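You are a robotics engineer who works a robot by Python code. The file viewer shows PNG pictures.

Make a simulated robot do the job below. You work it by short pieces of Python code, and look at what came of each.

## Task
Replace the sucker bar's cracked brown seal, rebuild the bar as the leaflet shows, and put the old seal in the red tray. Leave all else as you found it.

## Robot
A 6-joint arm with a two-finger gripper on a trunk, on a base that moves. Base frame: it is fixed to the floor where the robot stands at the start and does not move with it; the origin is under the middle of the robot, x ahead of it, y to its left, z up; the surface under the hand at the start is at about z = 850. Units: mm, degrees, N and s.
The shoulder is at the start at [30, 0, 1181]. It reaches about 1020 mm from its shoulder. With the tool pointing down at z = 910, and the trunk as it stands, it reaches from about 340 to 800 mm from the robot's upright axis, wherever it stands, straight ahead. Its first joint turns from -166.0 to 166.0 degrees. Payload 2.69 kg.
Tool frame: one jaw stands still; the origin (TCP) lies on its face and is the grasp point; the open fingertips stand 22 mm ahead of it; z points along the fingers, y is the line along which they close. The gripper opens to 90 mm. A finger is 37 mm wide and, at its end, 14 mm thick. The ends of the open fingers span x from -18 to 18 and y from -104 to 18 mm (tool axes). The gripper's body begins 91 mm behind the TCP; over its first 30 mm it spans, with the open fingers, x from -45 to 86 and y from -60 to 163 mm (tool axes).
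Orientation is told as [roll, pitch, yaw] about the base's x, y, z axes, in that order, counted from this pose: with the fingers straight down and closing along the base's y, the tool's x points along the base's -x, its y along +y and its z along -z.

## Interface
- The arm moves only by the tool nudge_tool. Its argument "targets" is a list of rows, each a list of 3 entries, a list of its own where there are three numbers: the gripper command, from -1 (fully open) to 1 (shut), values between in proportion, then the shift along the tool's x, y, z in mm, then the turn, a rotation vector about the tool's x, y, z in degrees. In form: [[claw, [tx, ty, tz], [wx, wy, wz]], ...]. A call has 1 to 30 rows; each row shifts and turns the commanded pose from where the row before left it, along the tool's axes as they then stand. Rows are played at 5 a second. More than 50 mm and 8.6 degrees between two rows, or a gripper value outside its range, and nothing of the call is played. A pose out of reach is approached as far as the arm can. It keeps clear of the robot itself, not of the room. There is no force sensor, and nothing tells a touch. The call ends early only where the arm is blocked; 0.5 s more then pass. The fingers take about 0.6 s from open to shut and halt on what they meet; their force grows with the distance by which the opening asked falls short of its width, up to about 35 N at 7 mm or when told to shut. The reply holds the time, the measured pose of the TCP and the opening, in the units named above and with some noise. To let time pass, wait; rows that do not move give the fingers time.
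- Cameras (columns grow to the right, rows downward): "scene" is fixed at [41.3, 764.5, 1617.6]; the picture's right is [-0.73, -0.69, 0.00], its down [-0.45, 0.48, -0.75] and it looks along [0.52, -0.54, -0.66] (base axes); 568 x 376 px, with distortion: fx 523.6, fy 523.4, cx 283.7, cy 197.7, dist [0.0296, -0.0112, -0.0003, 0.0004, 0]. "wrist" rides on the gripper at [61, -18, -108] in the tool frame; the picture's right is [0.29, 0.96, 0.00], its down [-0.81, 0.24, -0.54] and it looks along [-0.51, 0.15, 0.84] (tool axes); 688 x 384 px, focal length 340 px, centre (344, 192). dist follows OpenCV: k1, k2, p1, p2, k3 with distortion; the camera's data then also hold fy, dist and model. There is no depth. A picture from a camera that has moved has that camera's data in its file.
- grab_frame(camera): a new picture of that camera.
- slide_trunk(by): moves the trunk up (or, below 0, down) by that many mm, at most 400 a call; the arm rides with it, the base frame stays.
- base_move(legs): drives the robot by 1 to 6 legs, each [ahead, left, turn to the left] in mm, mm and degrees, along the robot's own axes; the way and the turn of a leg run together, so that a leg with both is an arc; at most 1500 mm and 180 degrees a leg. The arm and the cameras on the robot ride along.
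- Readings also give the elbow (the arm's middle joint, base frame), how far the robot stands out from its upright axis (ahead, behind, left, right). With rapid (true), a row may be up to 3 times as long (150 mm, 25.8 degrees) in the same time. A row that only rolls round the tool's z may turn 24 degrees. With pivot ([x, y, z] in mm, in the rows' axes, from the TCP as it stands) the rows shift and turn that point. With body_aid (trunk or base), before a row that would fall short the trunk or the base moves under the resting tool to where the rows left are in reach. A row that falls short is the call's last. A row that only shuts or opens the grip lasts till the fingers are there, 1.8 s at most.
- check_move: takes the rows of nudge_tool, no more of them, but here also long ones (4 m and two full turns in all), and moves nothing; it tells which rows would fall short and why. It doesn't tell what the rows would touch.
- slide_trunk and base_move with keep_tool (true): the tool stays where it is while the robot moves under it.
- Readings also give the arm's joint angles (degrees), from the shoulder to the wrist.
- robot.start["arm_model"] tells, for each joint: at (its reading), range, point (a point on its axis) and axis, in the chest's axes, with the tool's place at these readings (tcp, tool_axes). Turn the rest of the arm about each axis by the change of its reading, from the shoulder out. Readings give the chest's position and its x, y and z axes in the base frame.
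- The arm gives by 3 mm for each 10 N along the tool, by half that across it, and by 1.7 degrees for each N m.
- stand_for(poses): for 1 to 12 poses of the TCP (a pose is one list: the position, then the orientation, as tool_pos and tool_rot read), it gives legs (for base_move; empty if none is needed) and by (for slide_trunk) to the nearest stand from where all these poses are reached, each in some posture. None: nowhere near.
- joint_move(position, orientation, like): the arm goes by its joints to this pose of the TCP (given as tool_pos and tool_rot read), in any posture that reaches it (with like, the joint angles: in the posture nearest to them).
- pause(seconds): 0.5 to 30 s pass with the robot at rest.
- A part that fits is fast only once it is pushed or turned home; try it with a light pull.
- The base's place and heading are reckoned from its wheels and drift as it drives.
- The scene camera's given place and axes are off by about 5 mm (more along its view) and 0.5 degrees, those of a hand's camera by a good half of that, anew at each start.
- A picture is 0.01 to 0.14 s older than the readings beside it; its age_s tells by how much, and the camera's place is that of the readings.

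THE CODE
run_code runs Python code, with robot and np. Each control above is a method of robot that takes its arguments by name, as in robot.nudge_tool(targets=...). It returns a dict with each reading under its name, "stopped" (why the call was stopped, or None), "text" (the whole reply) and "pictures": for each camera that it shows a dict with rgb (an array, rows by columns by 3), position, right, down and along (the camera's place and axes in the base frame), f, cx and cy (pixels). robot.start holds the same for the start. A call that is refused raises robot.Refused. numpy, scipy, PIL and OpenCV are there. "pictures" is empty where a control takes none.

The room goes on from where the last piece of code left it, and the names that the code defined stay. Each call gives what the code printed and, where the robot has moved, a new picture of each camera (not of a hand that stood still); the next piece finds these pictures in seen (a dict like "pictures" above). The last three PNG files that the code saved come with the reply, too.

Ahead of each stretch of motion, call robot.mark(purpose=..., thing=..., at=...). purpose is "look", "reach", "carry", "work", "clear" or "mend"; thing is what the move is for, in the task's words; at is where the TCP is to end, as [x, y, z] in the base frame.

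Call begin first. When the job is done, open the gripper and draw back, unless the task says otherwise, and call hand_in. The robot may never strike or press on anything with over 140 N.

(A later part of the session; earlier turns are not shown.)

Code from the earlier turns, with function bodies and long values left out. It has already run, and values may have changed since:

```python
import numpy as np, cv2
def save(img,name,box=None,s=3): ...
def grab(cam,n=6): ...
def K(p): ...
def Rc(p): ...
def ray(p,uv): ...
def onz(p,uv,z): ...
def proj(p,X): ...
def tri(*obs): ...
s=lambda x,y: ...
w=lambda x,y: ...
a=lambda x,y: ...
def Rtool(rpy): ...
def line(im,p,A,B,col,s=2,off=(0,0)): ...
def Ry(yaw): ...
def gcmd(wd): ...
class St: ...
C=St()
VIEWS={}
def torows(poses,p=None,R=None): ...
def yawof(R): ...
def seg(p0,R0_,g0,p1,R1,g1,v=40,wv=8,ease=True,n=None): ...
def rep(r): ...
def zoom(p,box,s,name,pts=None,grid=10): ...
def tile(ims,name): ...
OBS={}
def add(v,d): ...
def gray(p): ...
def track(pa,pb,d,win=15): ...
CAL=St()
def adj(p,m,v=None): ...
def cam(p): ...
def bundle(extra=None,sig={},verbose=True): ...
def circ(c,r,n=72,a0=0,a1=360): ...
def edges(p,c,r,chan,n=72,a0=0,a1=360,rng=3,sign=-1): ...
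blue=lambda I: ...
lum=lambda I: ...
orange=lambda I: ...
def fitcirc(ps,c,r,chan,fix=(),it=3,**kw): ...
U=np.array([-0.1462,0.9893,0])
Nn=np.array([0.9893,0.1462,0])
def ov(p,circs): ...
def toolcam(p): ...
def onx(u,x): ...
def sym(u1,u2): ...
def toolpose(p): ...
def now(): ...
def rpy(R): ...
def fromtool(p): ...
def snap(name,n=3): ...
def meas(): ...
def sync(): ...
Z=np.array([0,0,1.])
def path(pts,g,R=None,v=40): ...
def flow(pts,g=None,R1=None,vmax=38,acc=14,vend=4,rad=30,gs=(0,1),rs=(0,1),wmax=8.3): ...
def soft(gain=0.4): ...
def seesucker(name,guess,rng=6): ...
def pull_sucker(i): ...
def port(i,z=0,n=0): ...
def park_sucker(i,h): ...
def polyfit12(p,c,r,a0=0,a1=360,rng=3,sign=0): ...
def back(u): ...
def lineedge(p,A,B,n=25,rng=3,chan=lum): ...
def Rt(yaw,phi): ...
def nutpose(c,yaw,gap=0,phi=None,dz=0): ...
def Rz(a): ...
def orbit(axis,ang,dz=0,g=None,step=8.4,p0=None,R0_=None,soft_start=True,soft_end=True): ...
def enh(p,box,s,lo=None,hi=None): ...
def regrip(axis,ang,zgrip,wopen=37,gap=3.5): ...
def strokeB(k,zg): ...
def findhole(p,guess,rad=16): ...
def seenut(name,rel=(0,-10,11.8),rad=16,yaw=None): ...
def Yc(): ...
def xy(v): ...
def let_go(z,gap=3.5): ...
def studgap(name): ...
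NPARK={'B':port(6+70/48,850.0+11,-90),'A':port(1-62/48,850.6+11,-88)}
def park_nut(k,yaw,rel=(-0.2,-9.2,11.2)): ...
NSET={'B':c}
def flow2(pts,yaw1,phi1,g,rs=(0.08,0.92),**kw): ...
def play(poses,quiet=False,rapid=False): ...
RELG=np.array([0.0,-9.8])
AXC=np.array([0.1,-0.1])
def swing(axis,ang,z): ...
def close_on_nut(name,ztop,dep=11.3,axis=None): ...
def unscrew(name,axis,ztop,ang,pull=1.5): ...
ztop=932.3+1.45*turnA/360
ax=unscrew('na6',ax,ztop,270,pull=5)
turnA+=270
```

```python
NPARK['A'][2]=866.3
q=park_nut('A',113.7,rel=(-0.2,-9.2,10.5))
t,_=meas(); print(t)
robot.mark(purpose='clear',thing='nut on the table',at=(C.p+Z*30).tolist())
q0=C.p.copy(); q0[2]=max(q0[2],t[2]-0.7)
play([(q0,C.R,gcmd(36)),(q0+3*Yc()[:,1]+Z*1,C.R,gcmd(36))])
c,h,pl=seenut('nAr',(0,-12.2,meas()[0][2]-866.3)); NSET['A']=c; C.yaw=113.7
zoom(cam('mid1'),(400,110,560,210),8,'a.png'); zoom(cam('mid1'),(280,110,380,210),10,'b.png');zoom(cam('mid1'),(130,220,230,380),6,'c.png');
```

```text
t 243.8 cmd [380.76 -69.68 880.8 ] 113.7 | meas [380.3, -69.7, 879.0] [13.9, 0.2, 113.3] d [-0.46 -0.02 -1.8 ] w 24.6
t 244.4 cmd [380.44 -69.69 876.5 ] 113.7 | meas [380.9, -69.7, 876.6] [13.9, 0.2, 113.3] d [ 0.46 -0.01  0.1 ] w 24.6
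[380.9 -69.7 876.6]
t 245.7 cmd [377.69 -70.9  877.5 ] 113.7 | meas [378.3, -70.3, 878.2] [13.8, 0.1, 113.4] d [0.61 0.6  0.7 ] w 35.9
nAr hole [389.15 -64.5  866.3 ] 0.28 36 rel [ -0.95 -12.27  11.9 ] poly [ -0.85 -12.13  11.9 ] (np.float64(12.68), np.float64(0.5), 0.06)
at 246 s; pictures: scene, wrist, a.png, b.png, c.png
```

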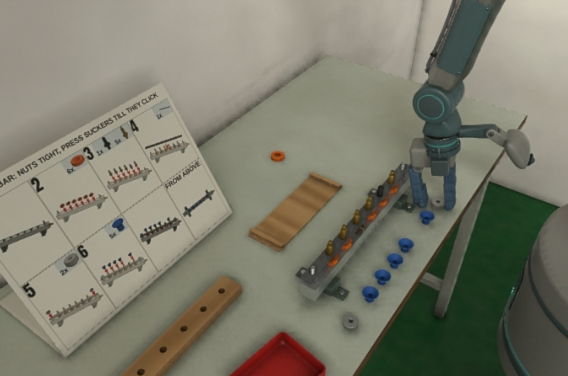

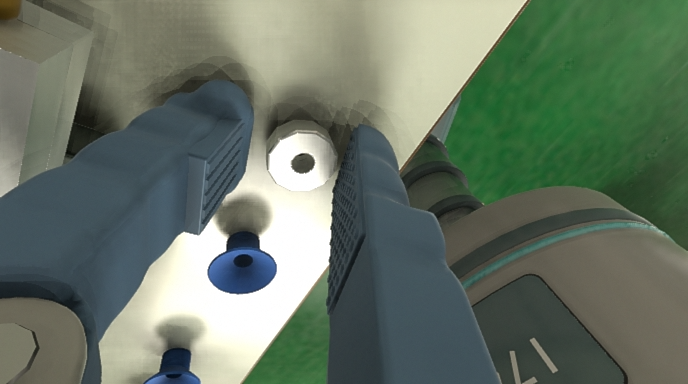

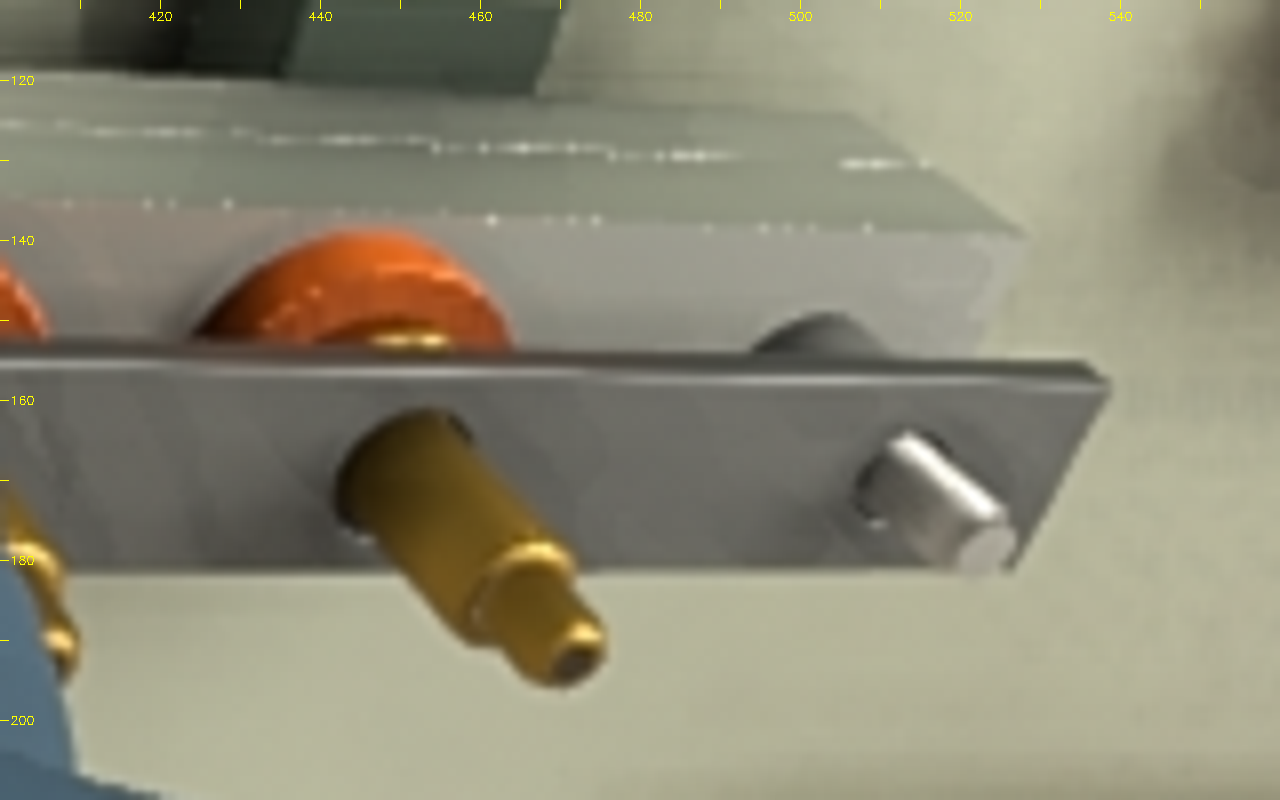

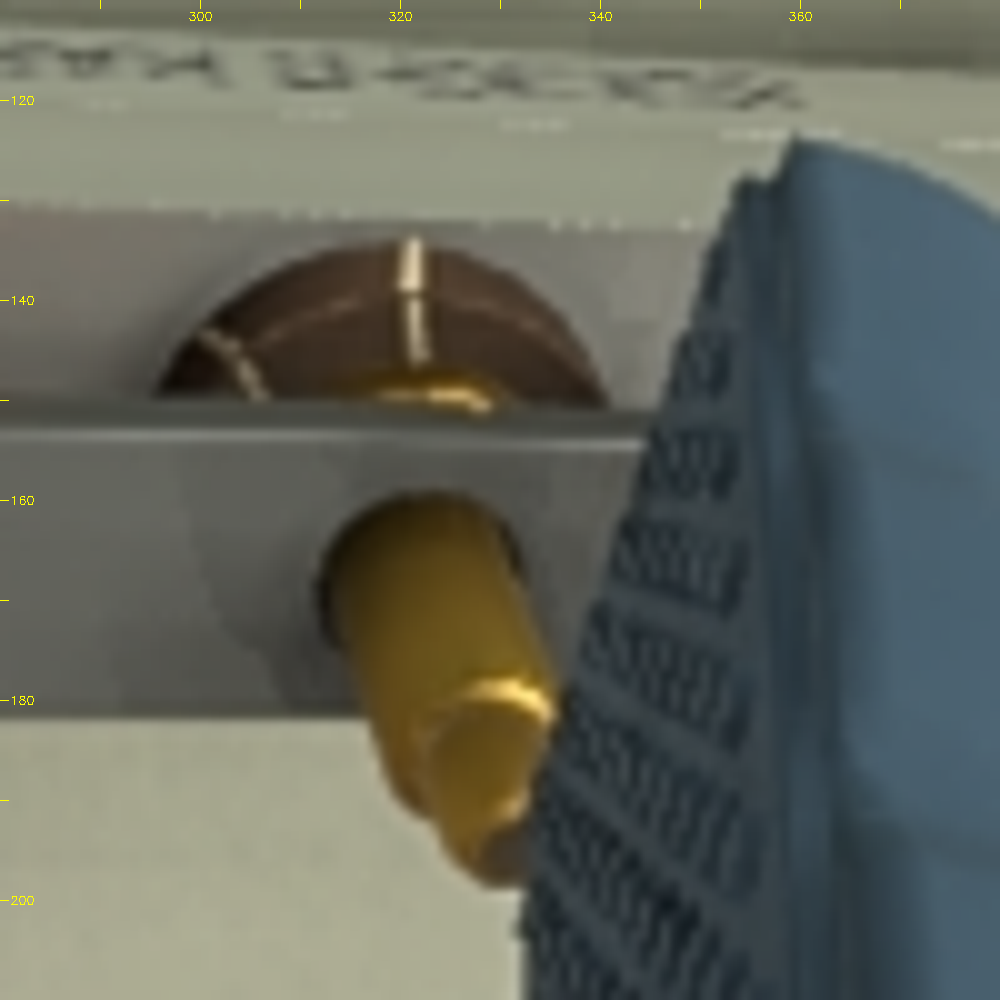

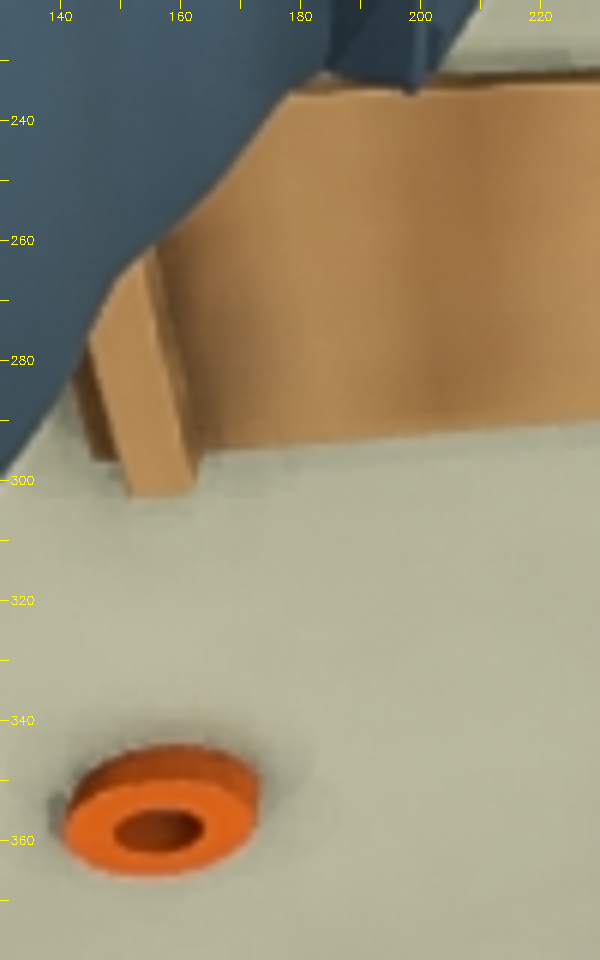

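```python
add('mid1',dict(B1=(452.5,86),A1=(41,52),h1=(507.5,243.5),h2=(540,241.5),r3=(151.8,302.8),r4=(162.2,302.2),studB=(523.4,178.6),st6=(471.6,192.5),bcB=(528.5,139.5),scB1=(539,158.1),scB2=(526.5,181.4),seal=(156.4,358.3)))
add('nb0',dict(studB=(296.6,145.3),scB1=(336,152),bcB=(343,129.5),h1=(213.5,285),h2=(251.7,314),B2=(185,72)))
add('S',dict(seal=a(694,386.5)))
add('w1',dict(seal=(95+(587-454)/5,50+886/5)))
zoom(cam('nb3'),(470,0,688,280),4,'a.png'); zoom(cam('s5b'),(0,0,200,120),6,'b.png'); zoom(cam('nb0'),(140,0,360,340),3.5,'c.png')
X=bundle(sig={'w1':(0.8,0.2),'mid1':(1,0.2),'nb0':(1,0.2)})
for k in X: print(k,X[k])
```

```text
mount [ 0.97 -0.32  0.61  0.17 -0.01  0.04] sd [0.47 1.27 1.92 0.1  0.11 0.13]
scene [-5.8  -1.47 10.57 -0.07 -0.21  0.1 ]
g1b [-0.08  0.19 -0.02  0.04 -0.01 -0.05]
mid1 [ 0.11  0.47 -0.08 -0.12  0.03  0.12]
nb0 [-1.02 -0.1   0.34 -0.01 -0.04 -0.03]
w0 [ 0.06 -0.11  0.24  0.06 -0.02  0.1 ]
w1 [-0.25 -0.06  0.58 -0.04  0.07 -0.05]
w2b [ 0.16 -0.11 -0.41 -0.05 -0.03 -0.05]
S rms 0.21 {}
g1b rms 0.15 {}
mid1 rms 0.18 {}
nb0 rms 0.1 {}
w0 rms 0.23 {}
w1 rms 0.2 {}
w2b rms 0.15 {}
A1 [428.34 -18.   856.99]
A2 [511.58  -6.03 857.89]
B1 [387.43 259.72 856.65]
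B2 [471.06 271.89 856.87]
bc [460.2  -69.83 905.43]
bcB [403.78 317.72 900.62]
h1 [539.36 413.38 870.79]
h2 [532.62 460.86 870.95]
lf [688.46 256.88 865.31]
pf1 [522.83 -16.06 854.15]
pf2 [519.64   7.04 853.87]
plug [460.1   55.18 938.82]
pn1 [420.3  -30.63 853.05]
pn2 [416.92  -7.82 853.36]
r1 [576.76  30.56 858.77]
r2 [573.74  38.15 862.94]
r3 [653.98  41.04 862.67]
r4 [652.8   50.19 862.93]
r5 [543.2  245.38 863.66]
r6 [542.48 256.33 862.05]
r7 [615.52 244.01 874.84]
r8 [617.02 258.59 869.66]
sc1 [467.18 -68.99 921.71]
sc2 [487.86 -66.23 923.98]
scB1 [410.95 317.99 918.54]
seal [754.56  45.71 861.56]
st1 [467.2    7.78 948.19]
st3 [453.28 103.25 947.79]
studA [475.2  -46.54 931.81]
studB [424.33 300.45 931.41]
at 246 s; pictures: a.png, b.png, c.png
```

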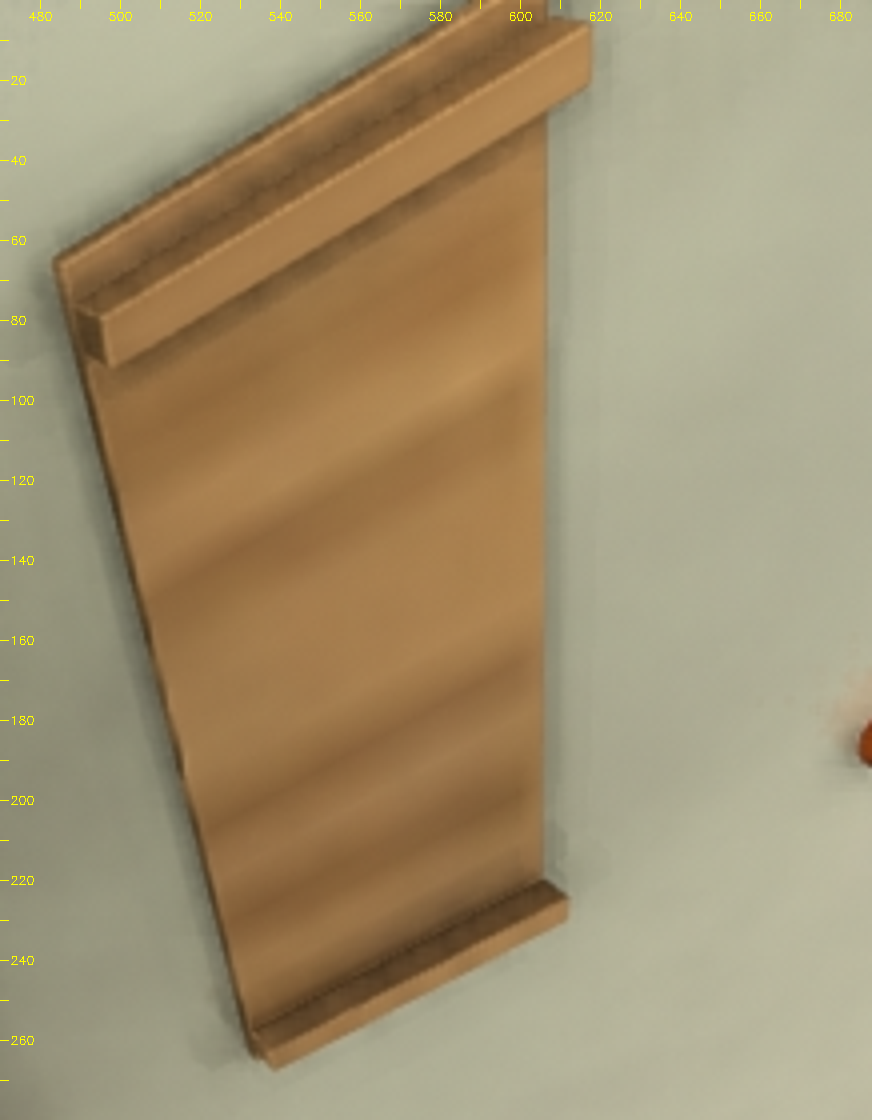

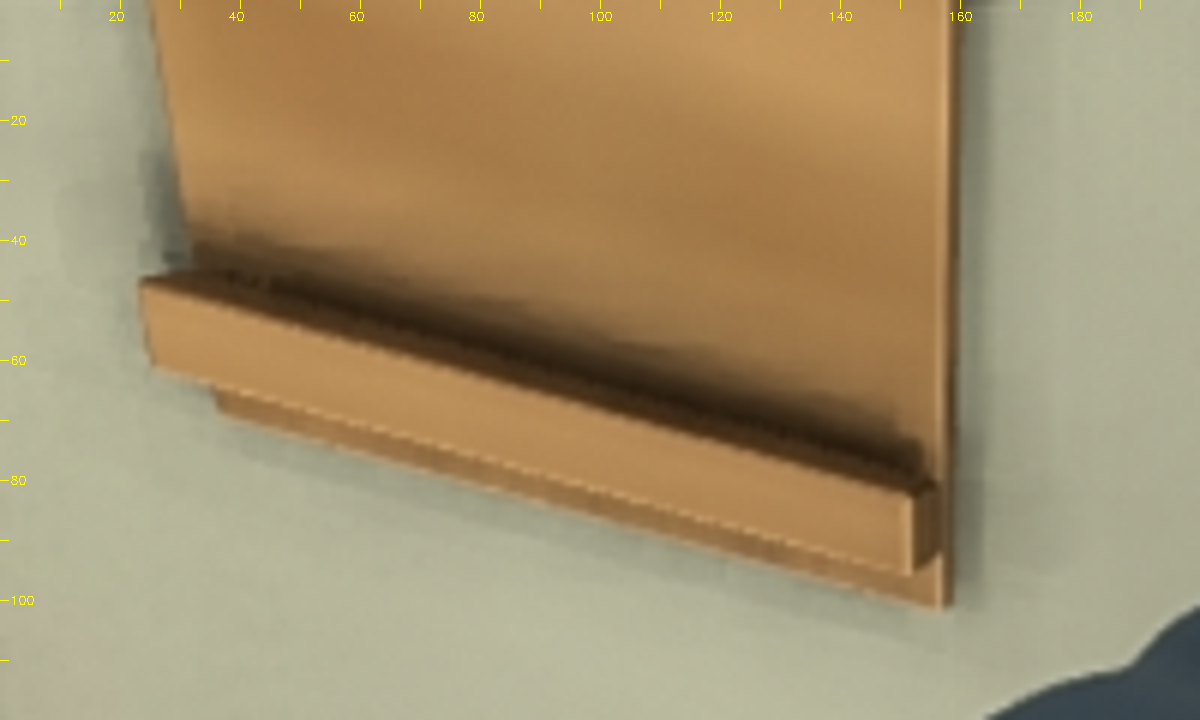

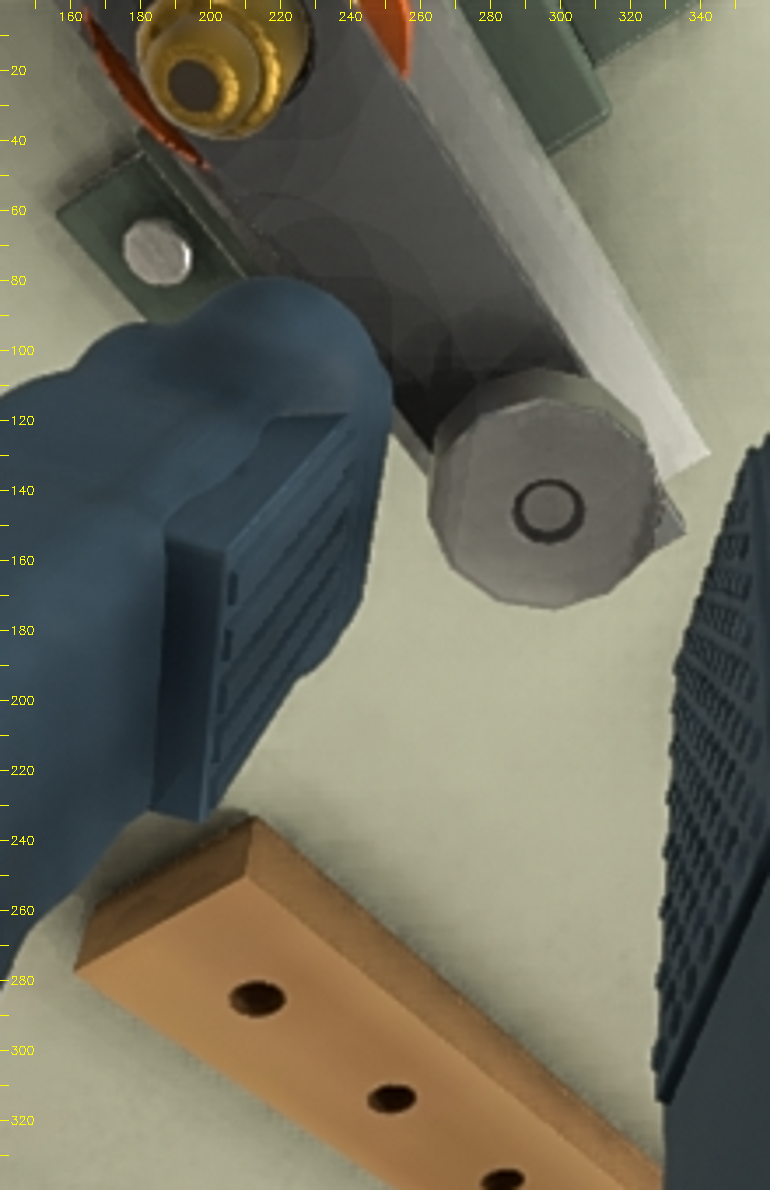

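```python
add('nb3',dict(r6=(495.5,78.8),r5=(497,91.8),r8=(617.3,5.5),r7=(617.8,21.5),r2=(537,261.5),r1=(539,267.5),r4=(612,224.8),r3=(612.3,229.5),studB=(308.3,161.2),B2=(379.3,103.3)))
add('s5b',dict(r7=(23.3,46.8),r8=(25,61),r5=(151.8,82.5),r6=(151.8,95.7),studB=(276,260.8)))
del OBS[('w1','seal')]
MOLD=np.array([0.72,0.5,-0.24,0.16,0.12,-0.03])
X=bundle(extra=lambda X,m:(m-MOLD)/0.01,sig={k:(0.8,0.15) for k in ['w1','mid1','nb0','nb3','s5b']})
for k in X: print(k,X[k])
def camv(v): return adj(VIEWS[v],CAL.m,CAL.v[v])
p=camv('mid1')
AX0=0.5*(X['studA']+X['studB']); Ud=X['studB']-X['studA']; print('len',np.linalg.norm(Ud),np.degrees(np.arctan2(-Ud[0],Ud[1])))
def un(P): return np.array([(P-AX0)@U,(P-AX0)@Nn,P[2]])
for z in (914,916,918,920):
    print(z,'near',un(onz(p,(539,158.1),z)),'far',un(onz(p,(526.5,181.4),z)),'bottom',un(onz(p,(535.9,155.3),z-4)),'mid',un(onz(p,(300,153.5),z)),un(onz(p,(300,181.7),z)),un(onz(p,(300,150),z-4)))
print('bar top',[un(onz(p,(528.5,139.5),z)) for z in (896,898,900)])
x=fitcirc([p],X['seal'],15,orange,fix='z',rng=2,a0=-80,a1=80); print(x)
```

```text
mount [ 0.72  0.5  -0.24  0.16  0.12 -0.03] sd [0.01 0.01 0.01 0.01 0.01 0.01]
scene [-2.68 -3.55  8.84 -0.16 -0.38 -0.01]
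g1b [-0.04  0.12  0.03  0.03 -0.03 -0.04]
mid1 [-0.26  0.42 -0.22 -0.14  0.08  0.12]
nb0 [-1.86 -0.5   0.34 -0.03 -0.02 -0.01]
nb3 [-0.11  0.13 -0.12  0.12 -0.01 -0.93]
s5b [ 0.29  0.38  0.32  0.06 -0.01 -0.03]
w0 [ 0.14  0.01  0.14  0.02 -0.01  0.1 ]
w1 [-0.25 -0.09  0.54 -0.07  0.02  0.01]
w2b [ 0.25 -0.19 -0.41 -0.04 -0.04 -0.05]
S rms 0.19 {}
g1b rms 0.18 {}
mid1 rms 0.15 {}
nb0 rms 0.14 {}
nb3 rms 0.3 {'r1': array([-0.81,  0.04])}
s5b rms 0.24 {}
w0 rms 0.25 {}
w1 rms 0.19 {}
w2b rms 0.17 {}
A1 [428.25 -17.97 858.19]
A2 [511.46  -5.81 859.09]
B1 [386.8  259.37 857.96]
B2 [470.33 271.67 858.23]
bc [460.29 -69.67 906.35]
bcB [403.06 317.36 901.83]
h1 [538.39 413.47 871.81]
h2 [531.56 460.97 871.96]
lf [692.75 266.05 859.58]
pf1 [522.72 -15.82 855.41]
pf2 [519.47   7.26 855.12]
plug [459.93  55.24 940.08]
pn1 [420.26 -30.62 854.28]
pn2 [416.83  -7.82 854.6 ]
r1 [575.22  29.66 863.15]
r2 [574.39  39.41 862.08]
r3 [653.8   41.62 863.67]
r4 [652.24  50.59 864.13]
r5 [542.92 247.51 863.19]
r6 [541.89 256.85 863.06]
r7 [620.83 258.99 864.2 ]
r8 [620.11 268.35 863.38]
sc1 [467.28 -68.77 922.48]
sc2 [488.01 -65.9  924.56]
scB1 [410.24 317.64 919.71]
seal [757.41  45.44 860.15]
st1 [467.12   8.03 949.17]
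st3 [452.98 103.53 948.76]
studA [475.25 -46.36 932.89]
studB [423.63 300.19 932.47]
len 350.3704867596956 8.472169194492562
914 near [201.12  -7.8  914.  ] far [201.12  14.49 914.  ] bottom [201.21  -8.11 910.  ] mid [  9.76  -7.74 914.  ] [ 11.45  14.04 914.  ] [ 10.25  -8.13 910.  ]
916 near [198.79  -8.9  916.  ] far [198.79  13.16 916.  ] bottom [198.93  -9.18 912.  ] mid [  9.42  -8.84 916.  ] [ 11.09  12.72 916.  ] [  9.91  -9.2  912.  ]
918 near [196.46 -10.   918.  ] far [196.45  11.83 918.  ] bottom [196.64 -10.25 914.  ] mid [  9.07  -9.94 918.  ] [ 10.72  11.39 918.  ] [  9.57 -10.27 914.  ]
920 near [194.12 -11.1  920.  ] far [194.12  10.5  920.  ] bottom [194.36 -11.33 916.  ] mid [  8.73 -11.04 920.  ] [ 10.36  10.06 920.  ] [  9.22 -11.35 916.  ]
bar top [array([201.24, -15.17, 896.  ]), array([199.11, -16.1 , 898.  ]), array([196.98, -17.04, 900.  ])]
(array([757.43,  45.75, 860.15,  15.8 ]), 0.08275027997846873, 72)
at 246 s; pictures: none, as the robot has not moved
```

```python
CAL.m=MOLD.copy()
YAW=98.45; U=Rz(YAW-90)@np.array([0,1.,0]); Nn=Rz(YAW-90)@np.array([1.,0,0]); RB=Ry(YAW)
AX0=np.array([449.5,126.9,0])
def bar(u,n,z): return AX0+U*u+Nn*n+Z*z
def un(P): return np.array([(P-AX0)@U,(P-AX0)@Nn,P[2]])
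def port(i,z=0,n=0): return bar((i-3.5)*48,n,z)
RS=Rt(YAW,15)
t,_=meas(); C.p=C.p+0.6*(t-C.p)
q=bar(0,-7.0-4.5,929.6+16)
robot.mark(purpose='reach',thing='keeper strip',at=bar(0,-7,929.6).tolist())
up=C.p+Z*60
play(flow([up,bar(-130,-70,992),[q[0],q[1],992],q],g=gcmd(32),R1=RS,rad=[25,50,20],rs=(0.15,0.8))+[(q,RS,gcmd(32))])
p=snap('st0',5); t,R=meas(); print(un(t))
cs=[(port(i,949),3) for i in (3,4,5,6)]+[(port(i,919),7) for i in (3,4,5,6)]+[(bar(175,0,932.5),4)]
pts=np.vstack([ov(cam(p),cs)]+[proj(cam(p),[bar(u,n,919) for u in range(-60,196,5)]) for n in (-10.7,10.7)])
zoom(cam(p),(200,0,420,200),5.5,'a.png',pts); zoom(cam(p),(200,184,420,384),5.5,'b.png',pts);
```

```text
t 248.8 cmd [438.12 125.21 945.6 ] 98.5 | meas [438.0, 125.4, 943.8] [14.9, 0.0, 97.9] d [-0.12  0.19 -1.8 ] w 32.4
[  0.21 -11.6  943.8 ]
at 249 s; pictures: scene, wrist, a.png, b.png
```

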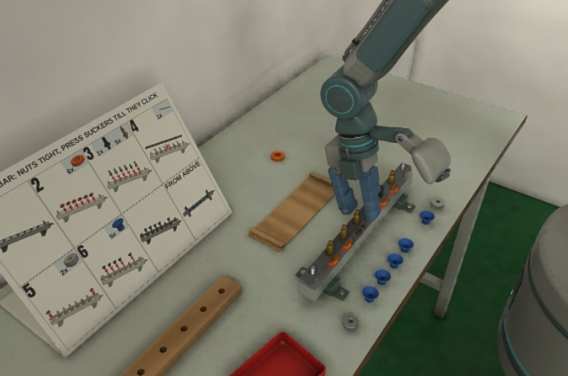

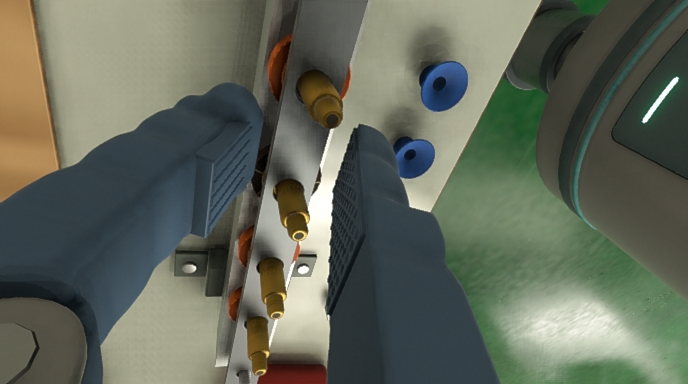

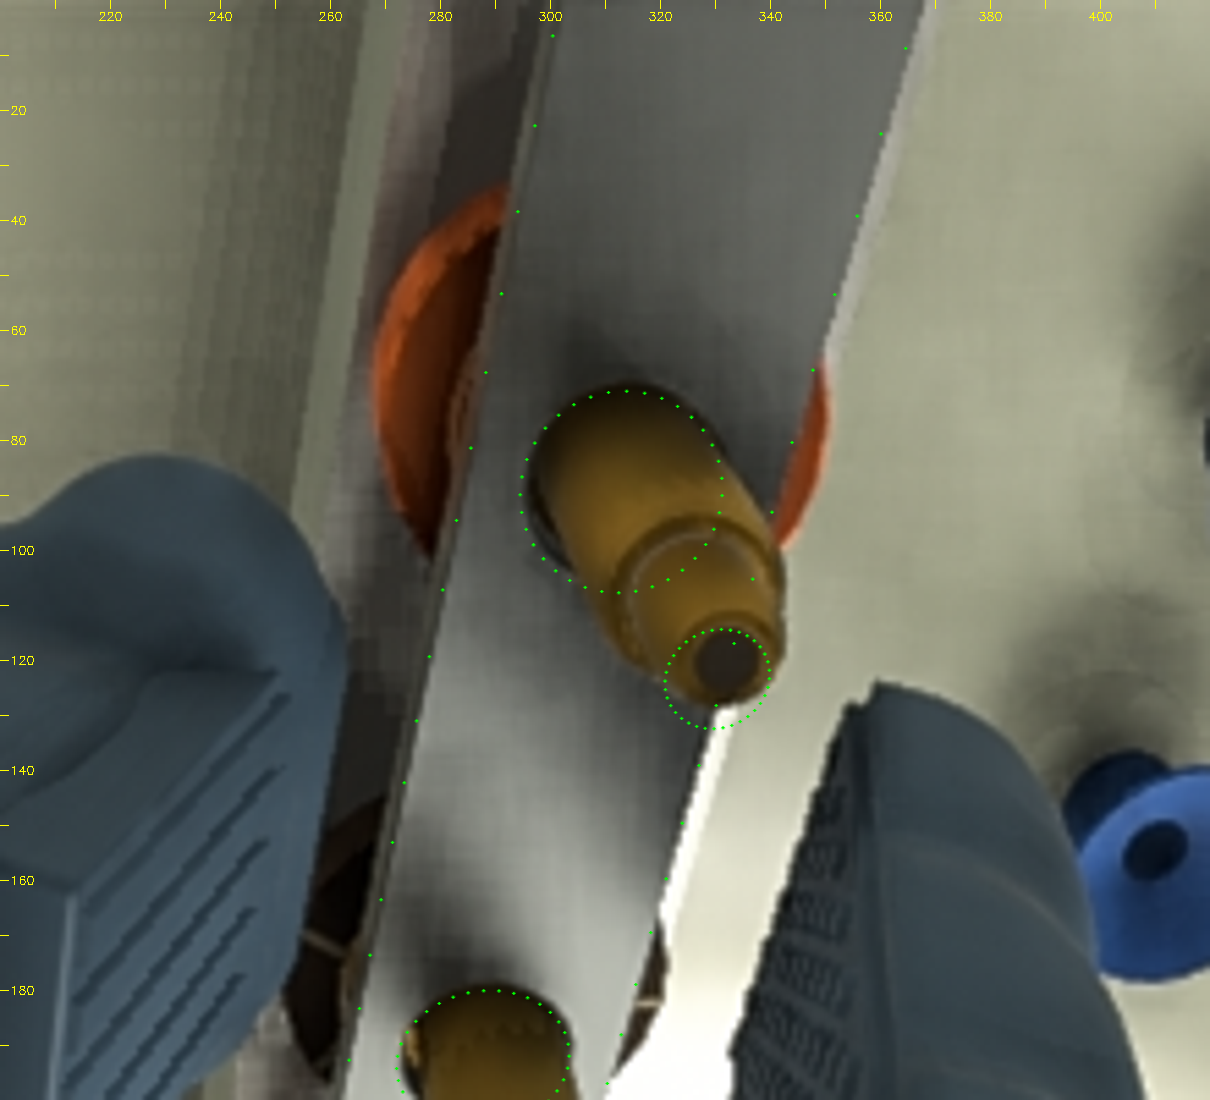

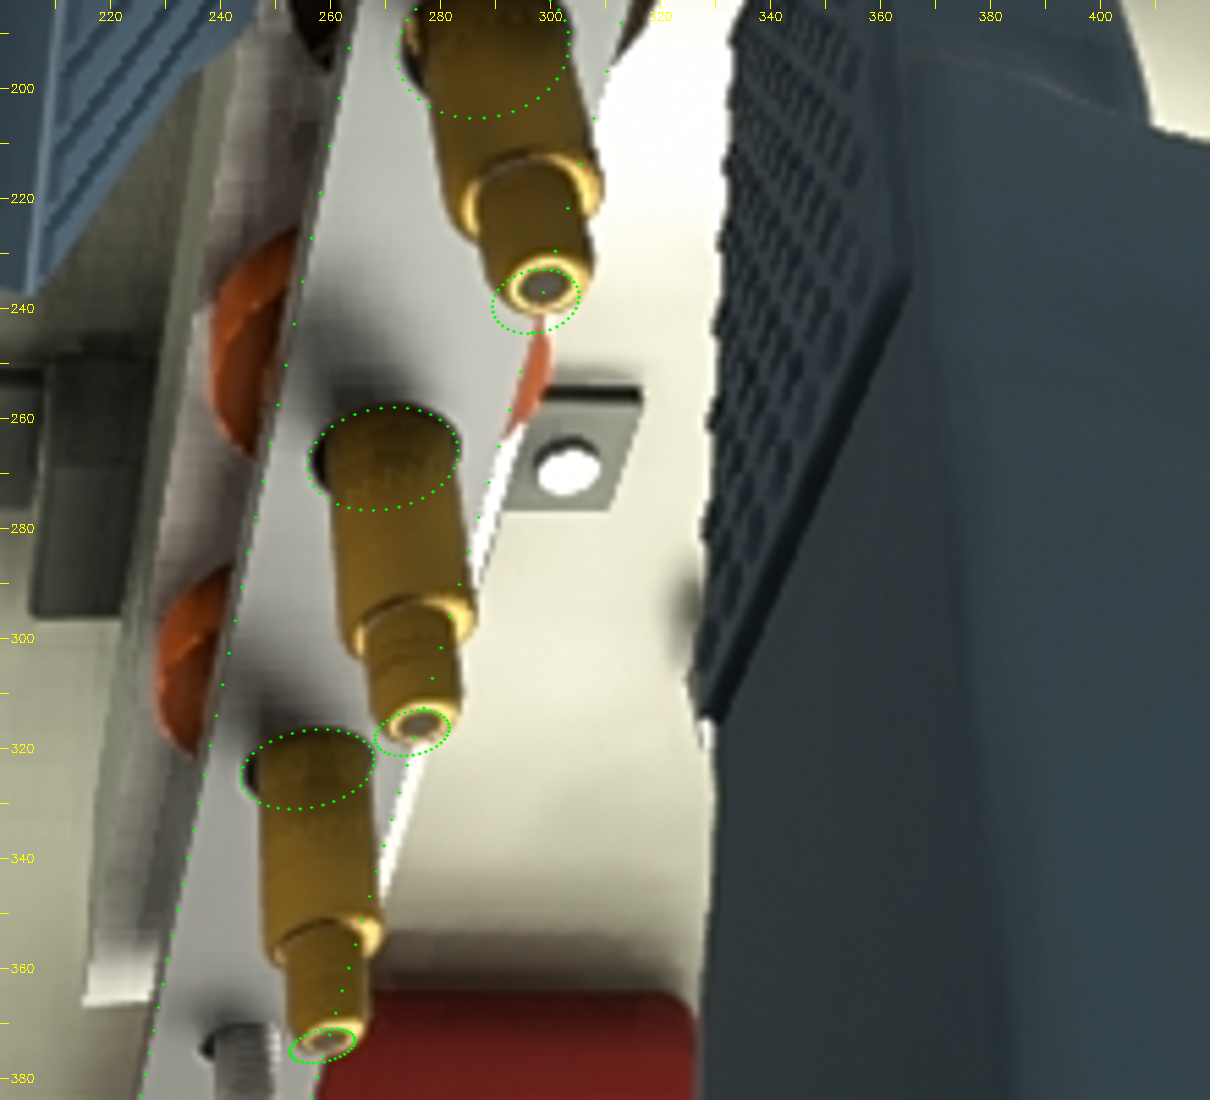

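```python
C.p=C.p+0.85*(t-C.p); C.R=Rz(-0.45)@C.R
q1=bar(-0.4,-10.3,930.0); q=bar(-0.4,-7.4,929.7)
play(seg(C.p,C.R,C.g,q1,RS,gcmd(31),n=3)+[(q1,RS,gcmd(31))])
t,R=meas(); print(un(t)); p=snap('st1',3)
C.p=C.p+0.5*(t-C.p)
play([(q,RS,gcmd(26)),(q,RS,gcmd(10))])
p=snap('st2',6); t,R=meas(); print(un(t))
def stripov(p,du=0,dn=0,z=919):
    cs=[(port(i,949),3) for i in (3,4,5,6)]+[(port(i,z,dn)+U*du,7) for i in (3,4,5,6)]+[(bar(175,0,932.5),4)]
    return np.vstack([ov(p,cs)]+[proj(p,[bar(u,n+dn,z) for u in range(-60,196,5)]) for n in (-10.7,10.7)])
pts=stripov(cam(p))
zoom(cam(p),(200,0,420,200),5.5,'a.png',pts); zoom(cam(p),(200,184,420,384),5.5,'b.png',pts);
```

```text
t 249.9 cmd [439.37 124.99 930.  ] 98.5 | meas [439.8, 126.2, 930.2] [15.0, 0.1, 98.4] d [0.43 1.21 0.2 ] w 31.0
[  0.73  -9.7  930.2 ]
t 250.6 cmd [442.24 125.42 929.7 ] 98.5 | meas [443.2, 124.4, 930.4] [15.1, 0.2, 98.4] d [ 0.96 -1.02  0.7 ] w 21.1
[ -1.55  -6.6  930.4 ]
at 251 s; pictures: scene, wrist, a.png, b.png
```

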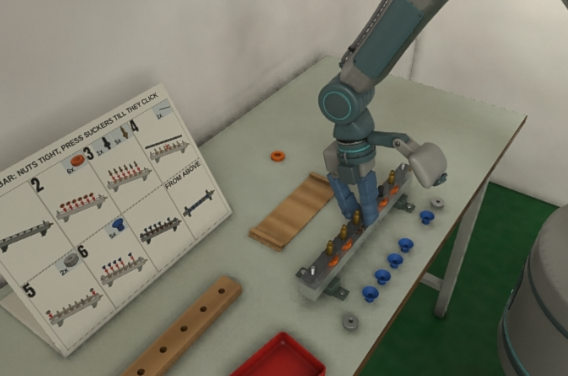

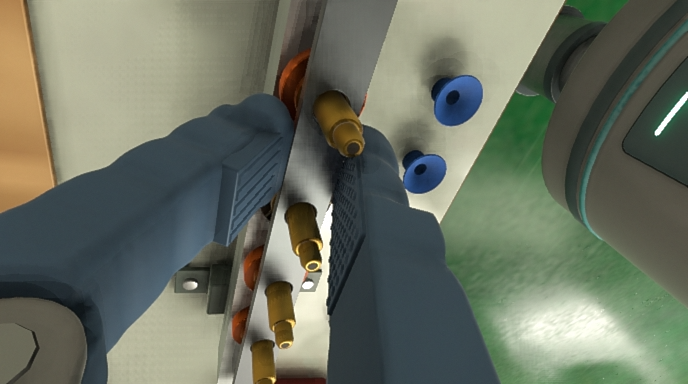

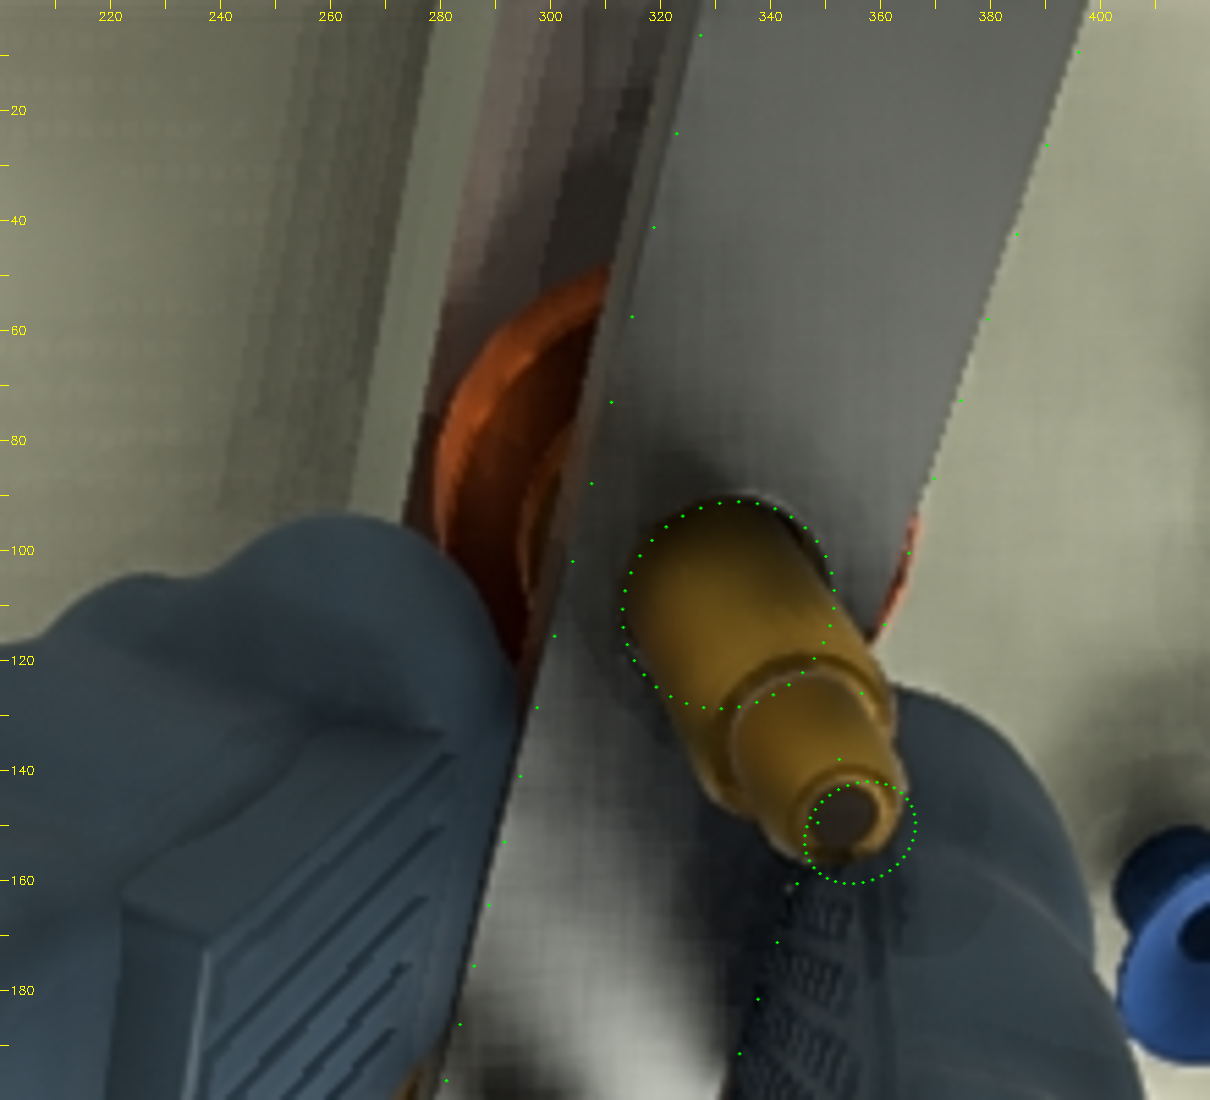

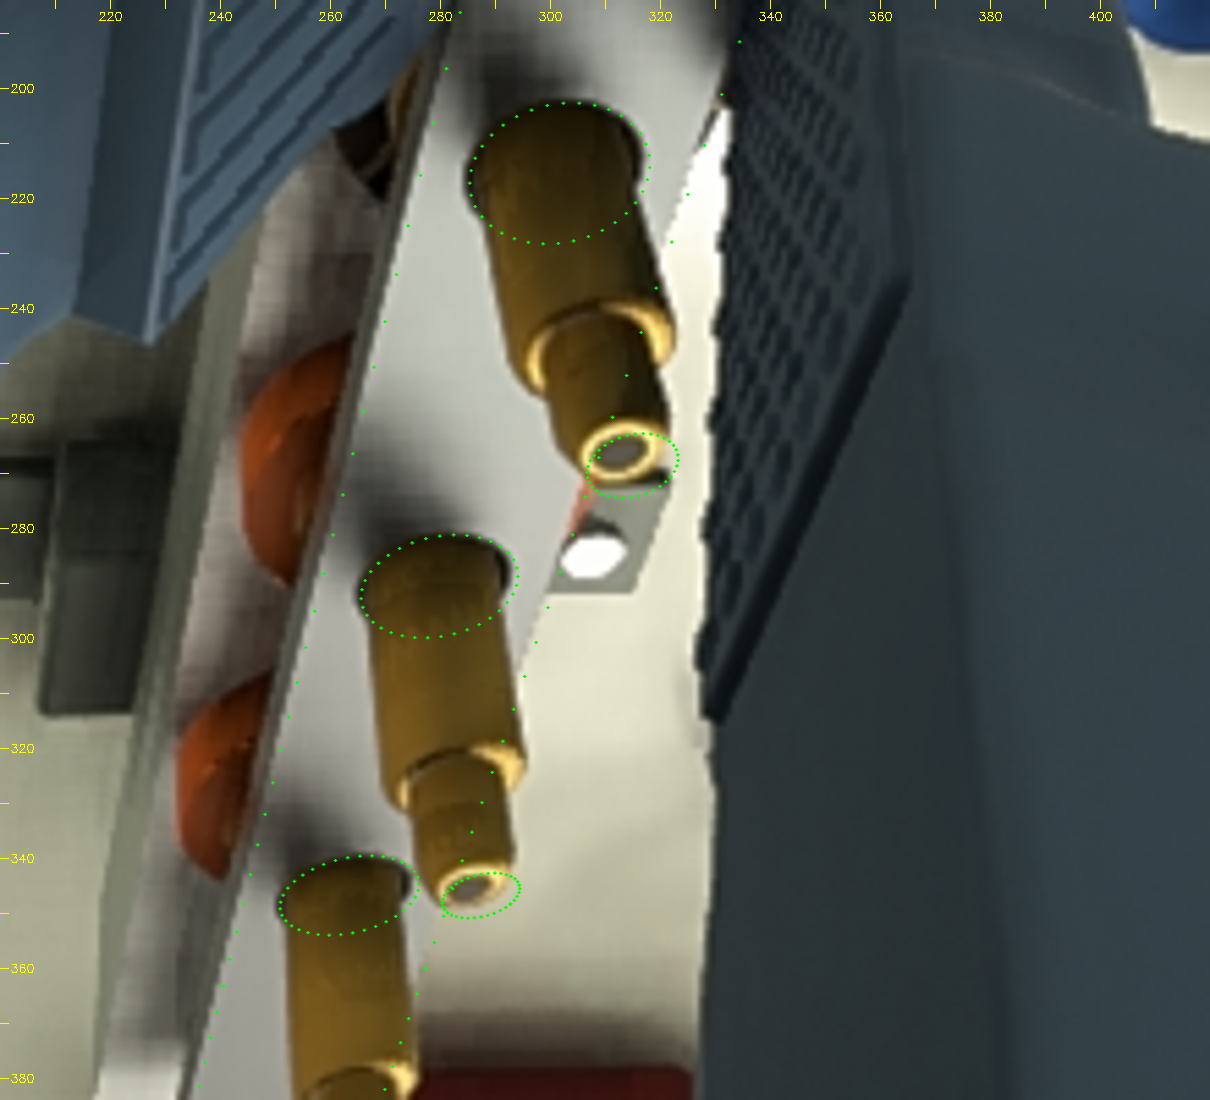

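```python
robot.mark(purpose='work',thing='keeper strip: lift it off the stems',at=(C.p+Z*45).tolist())
b0=C.p+Nn*0.7
play(path([b0+Z*1.5,b0+Z*10],C.g,R=RS,v=[2,3]))
p=snap('st3',6); t,R=meas(); print(un(t))
pts=stripov(cam(p),z=919+t[2]-930.4)
zoom(cam(p),(200,0,420,200),5.5,'a.png',pts); zoom(cam(p),(200,184,420,384),5.5,'b.png',pts);
zoom(cam(grab('scene')),(290,140,440,310),6,'c.png');
```

```text
t 251.8 cmd [442.93 125.52 939.7 ] 98.5 | meas [443.8, 124.2, 940.7] [15.1, 0.2, 98.5] d [ 0.87 -1.32  1.  ] w 21.1
[ -1.83  -6.03 940.7 ]
at 252 s; pictures: scene, wrist, a.png, b.png, c.png
```

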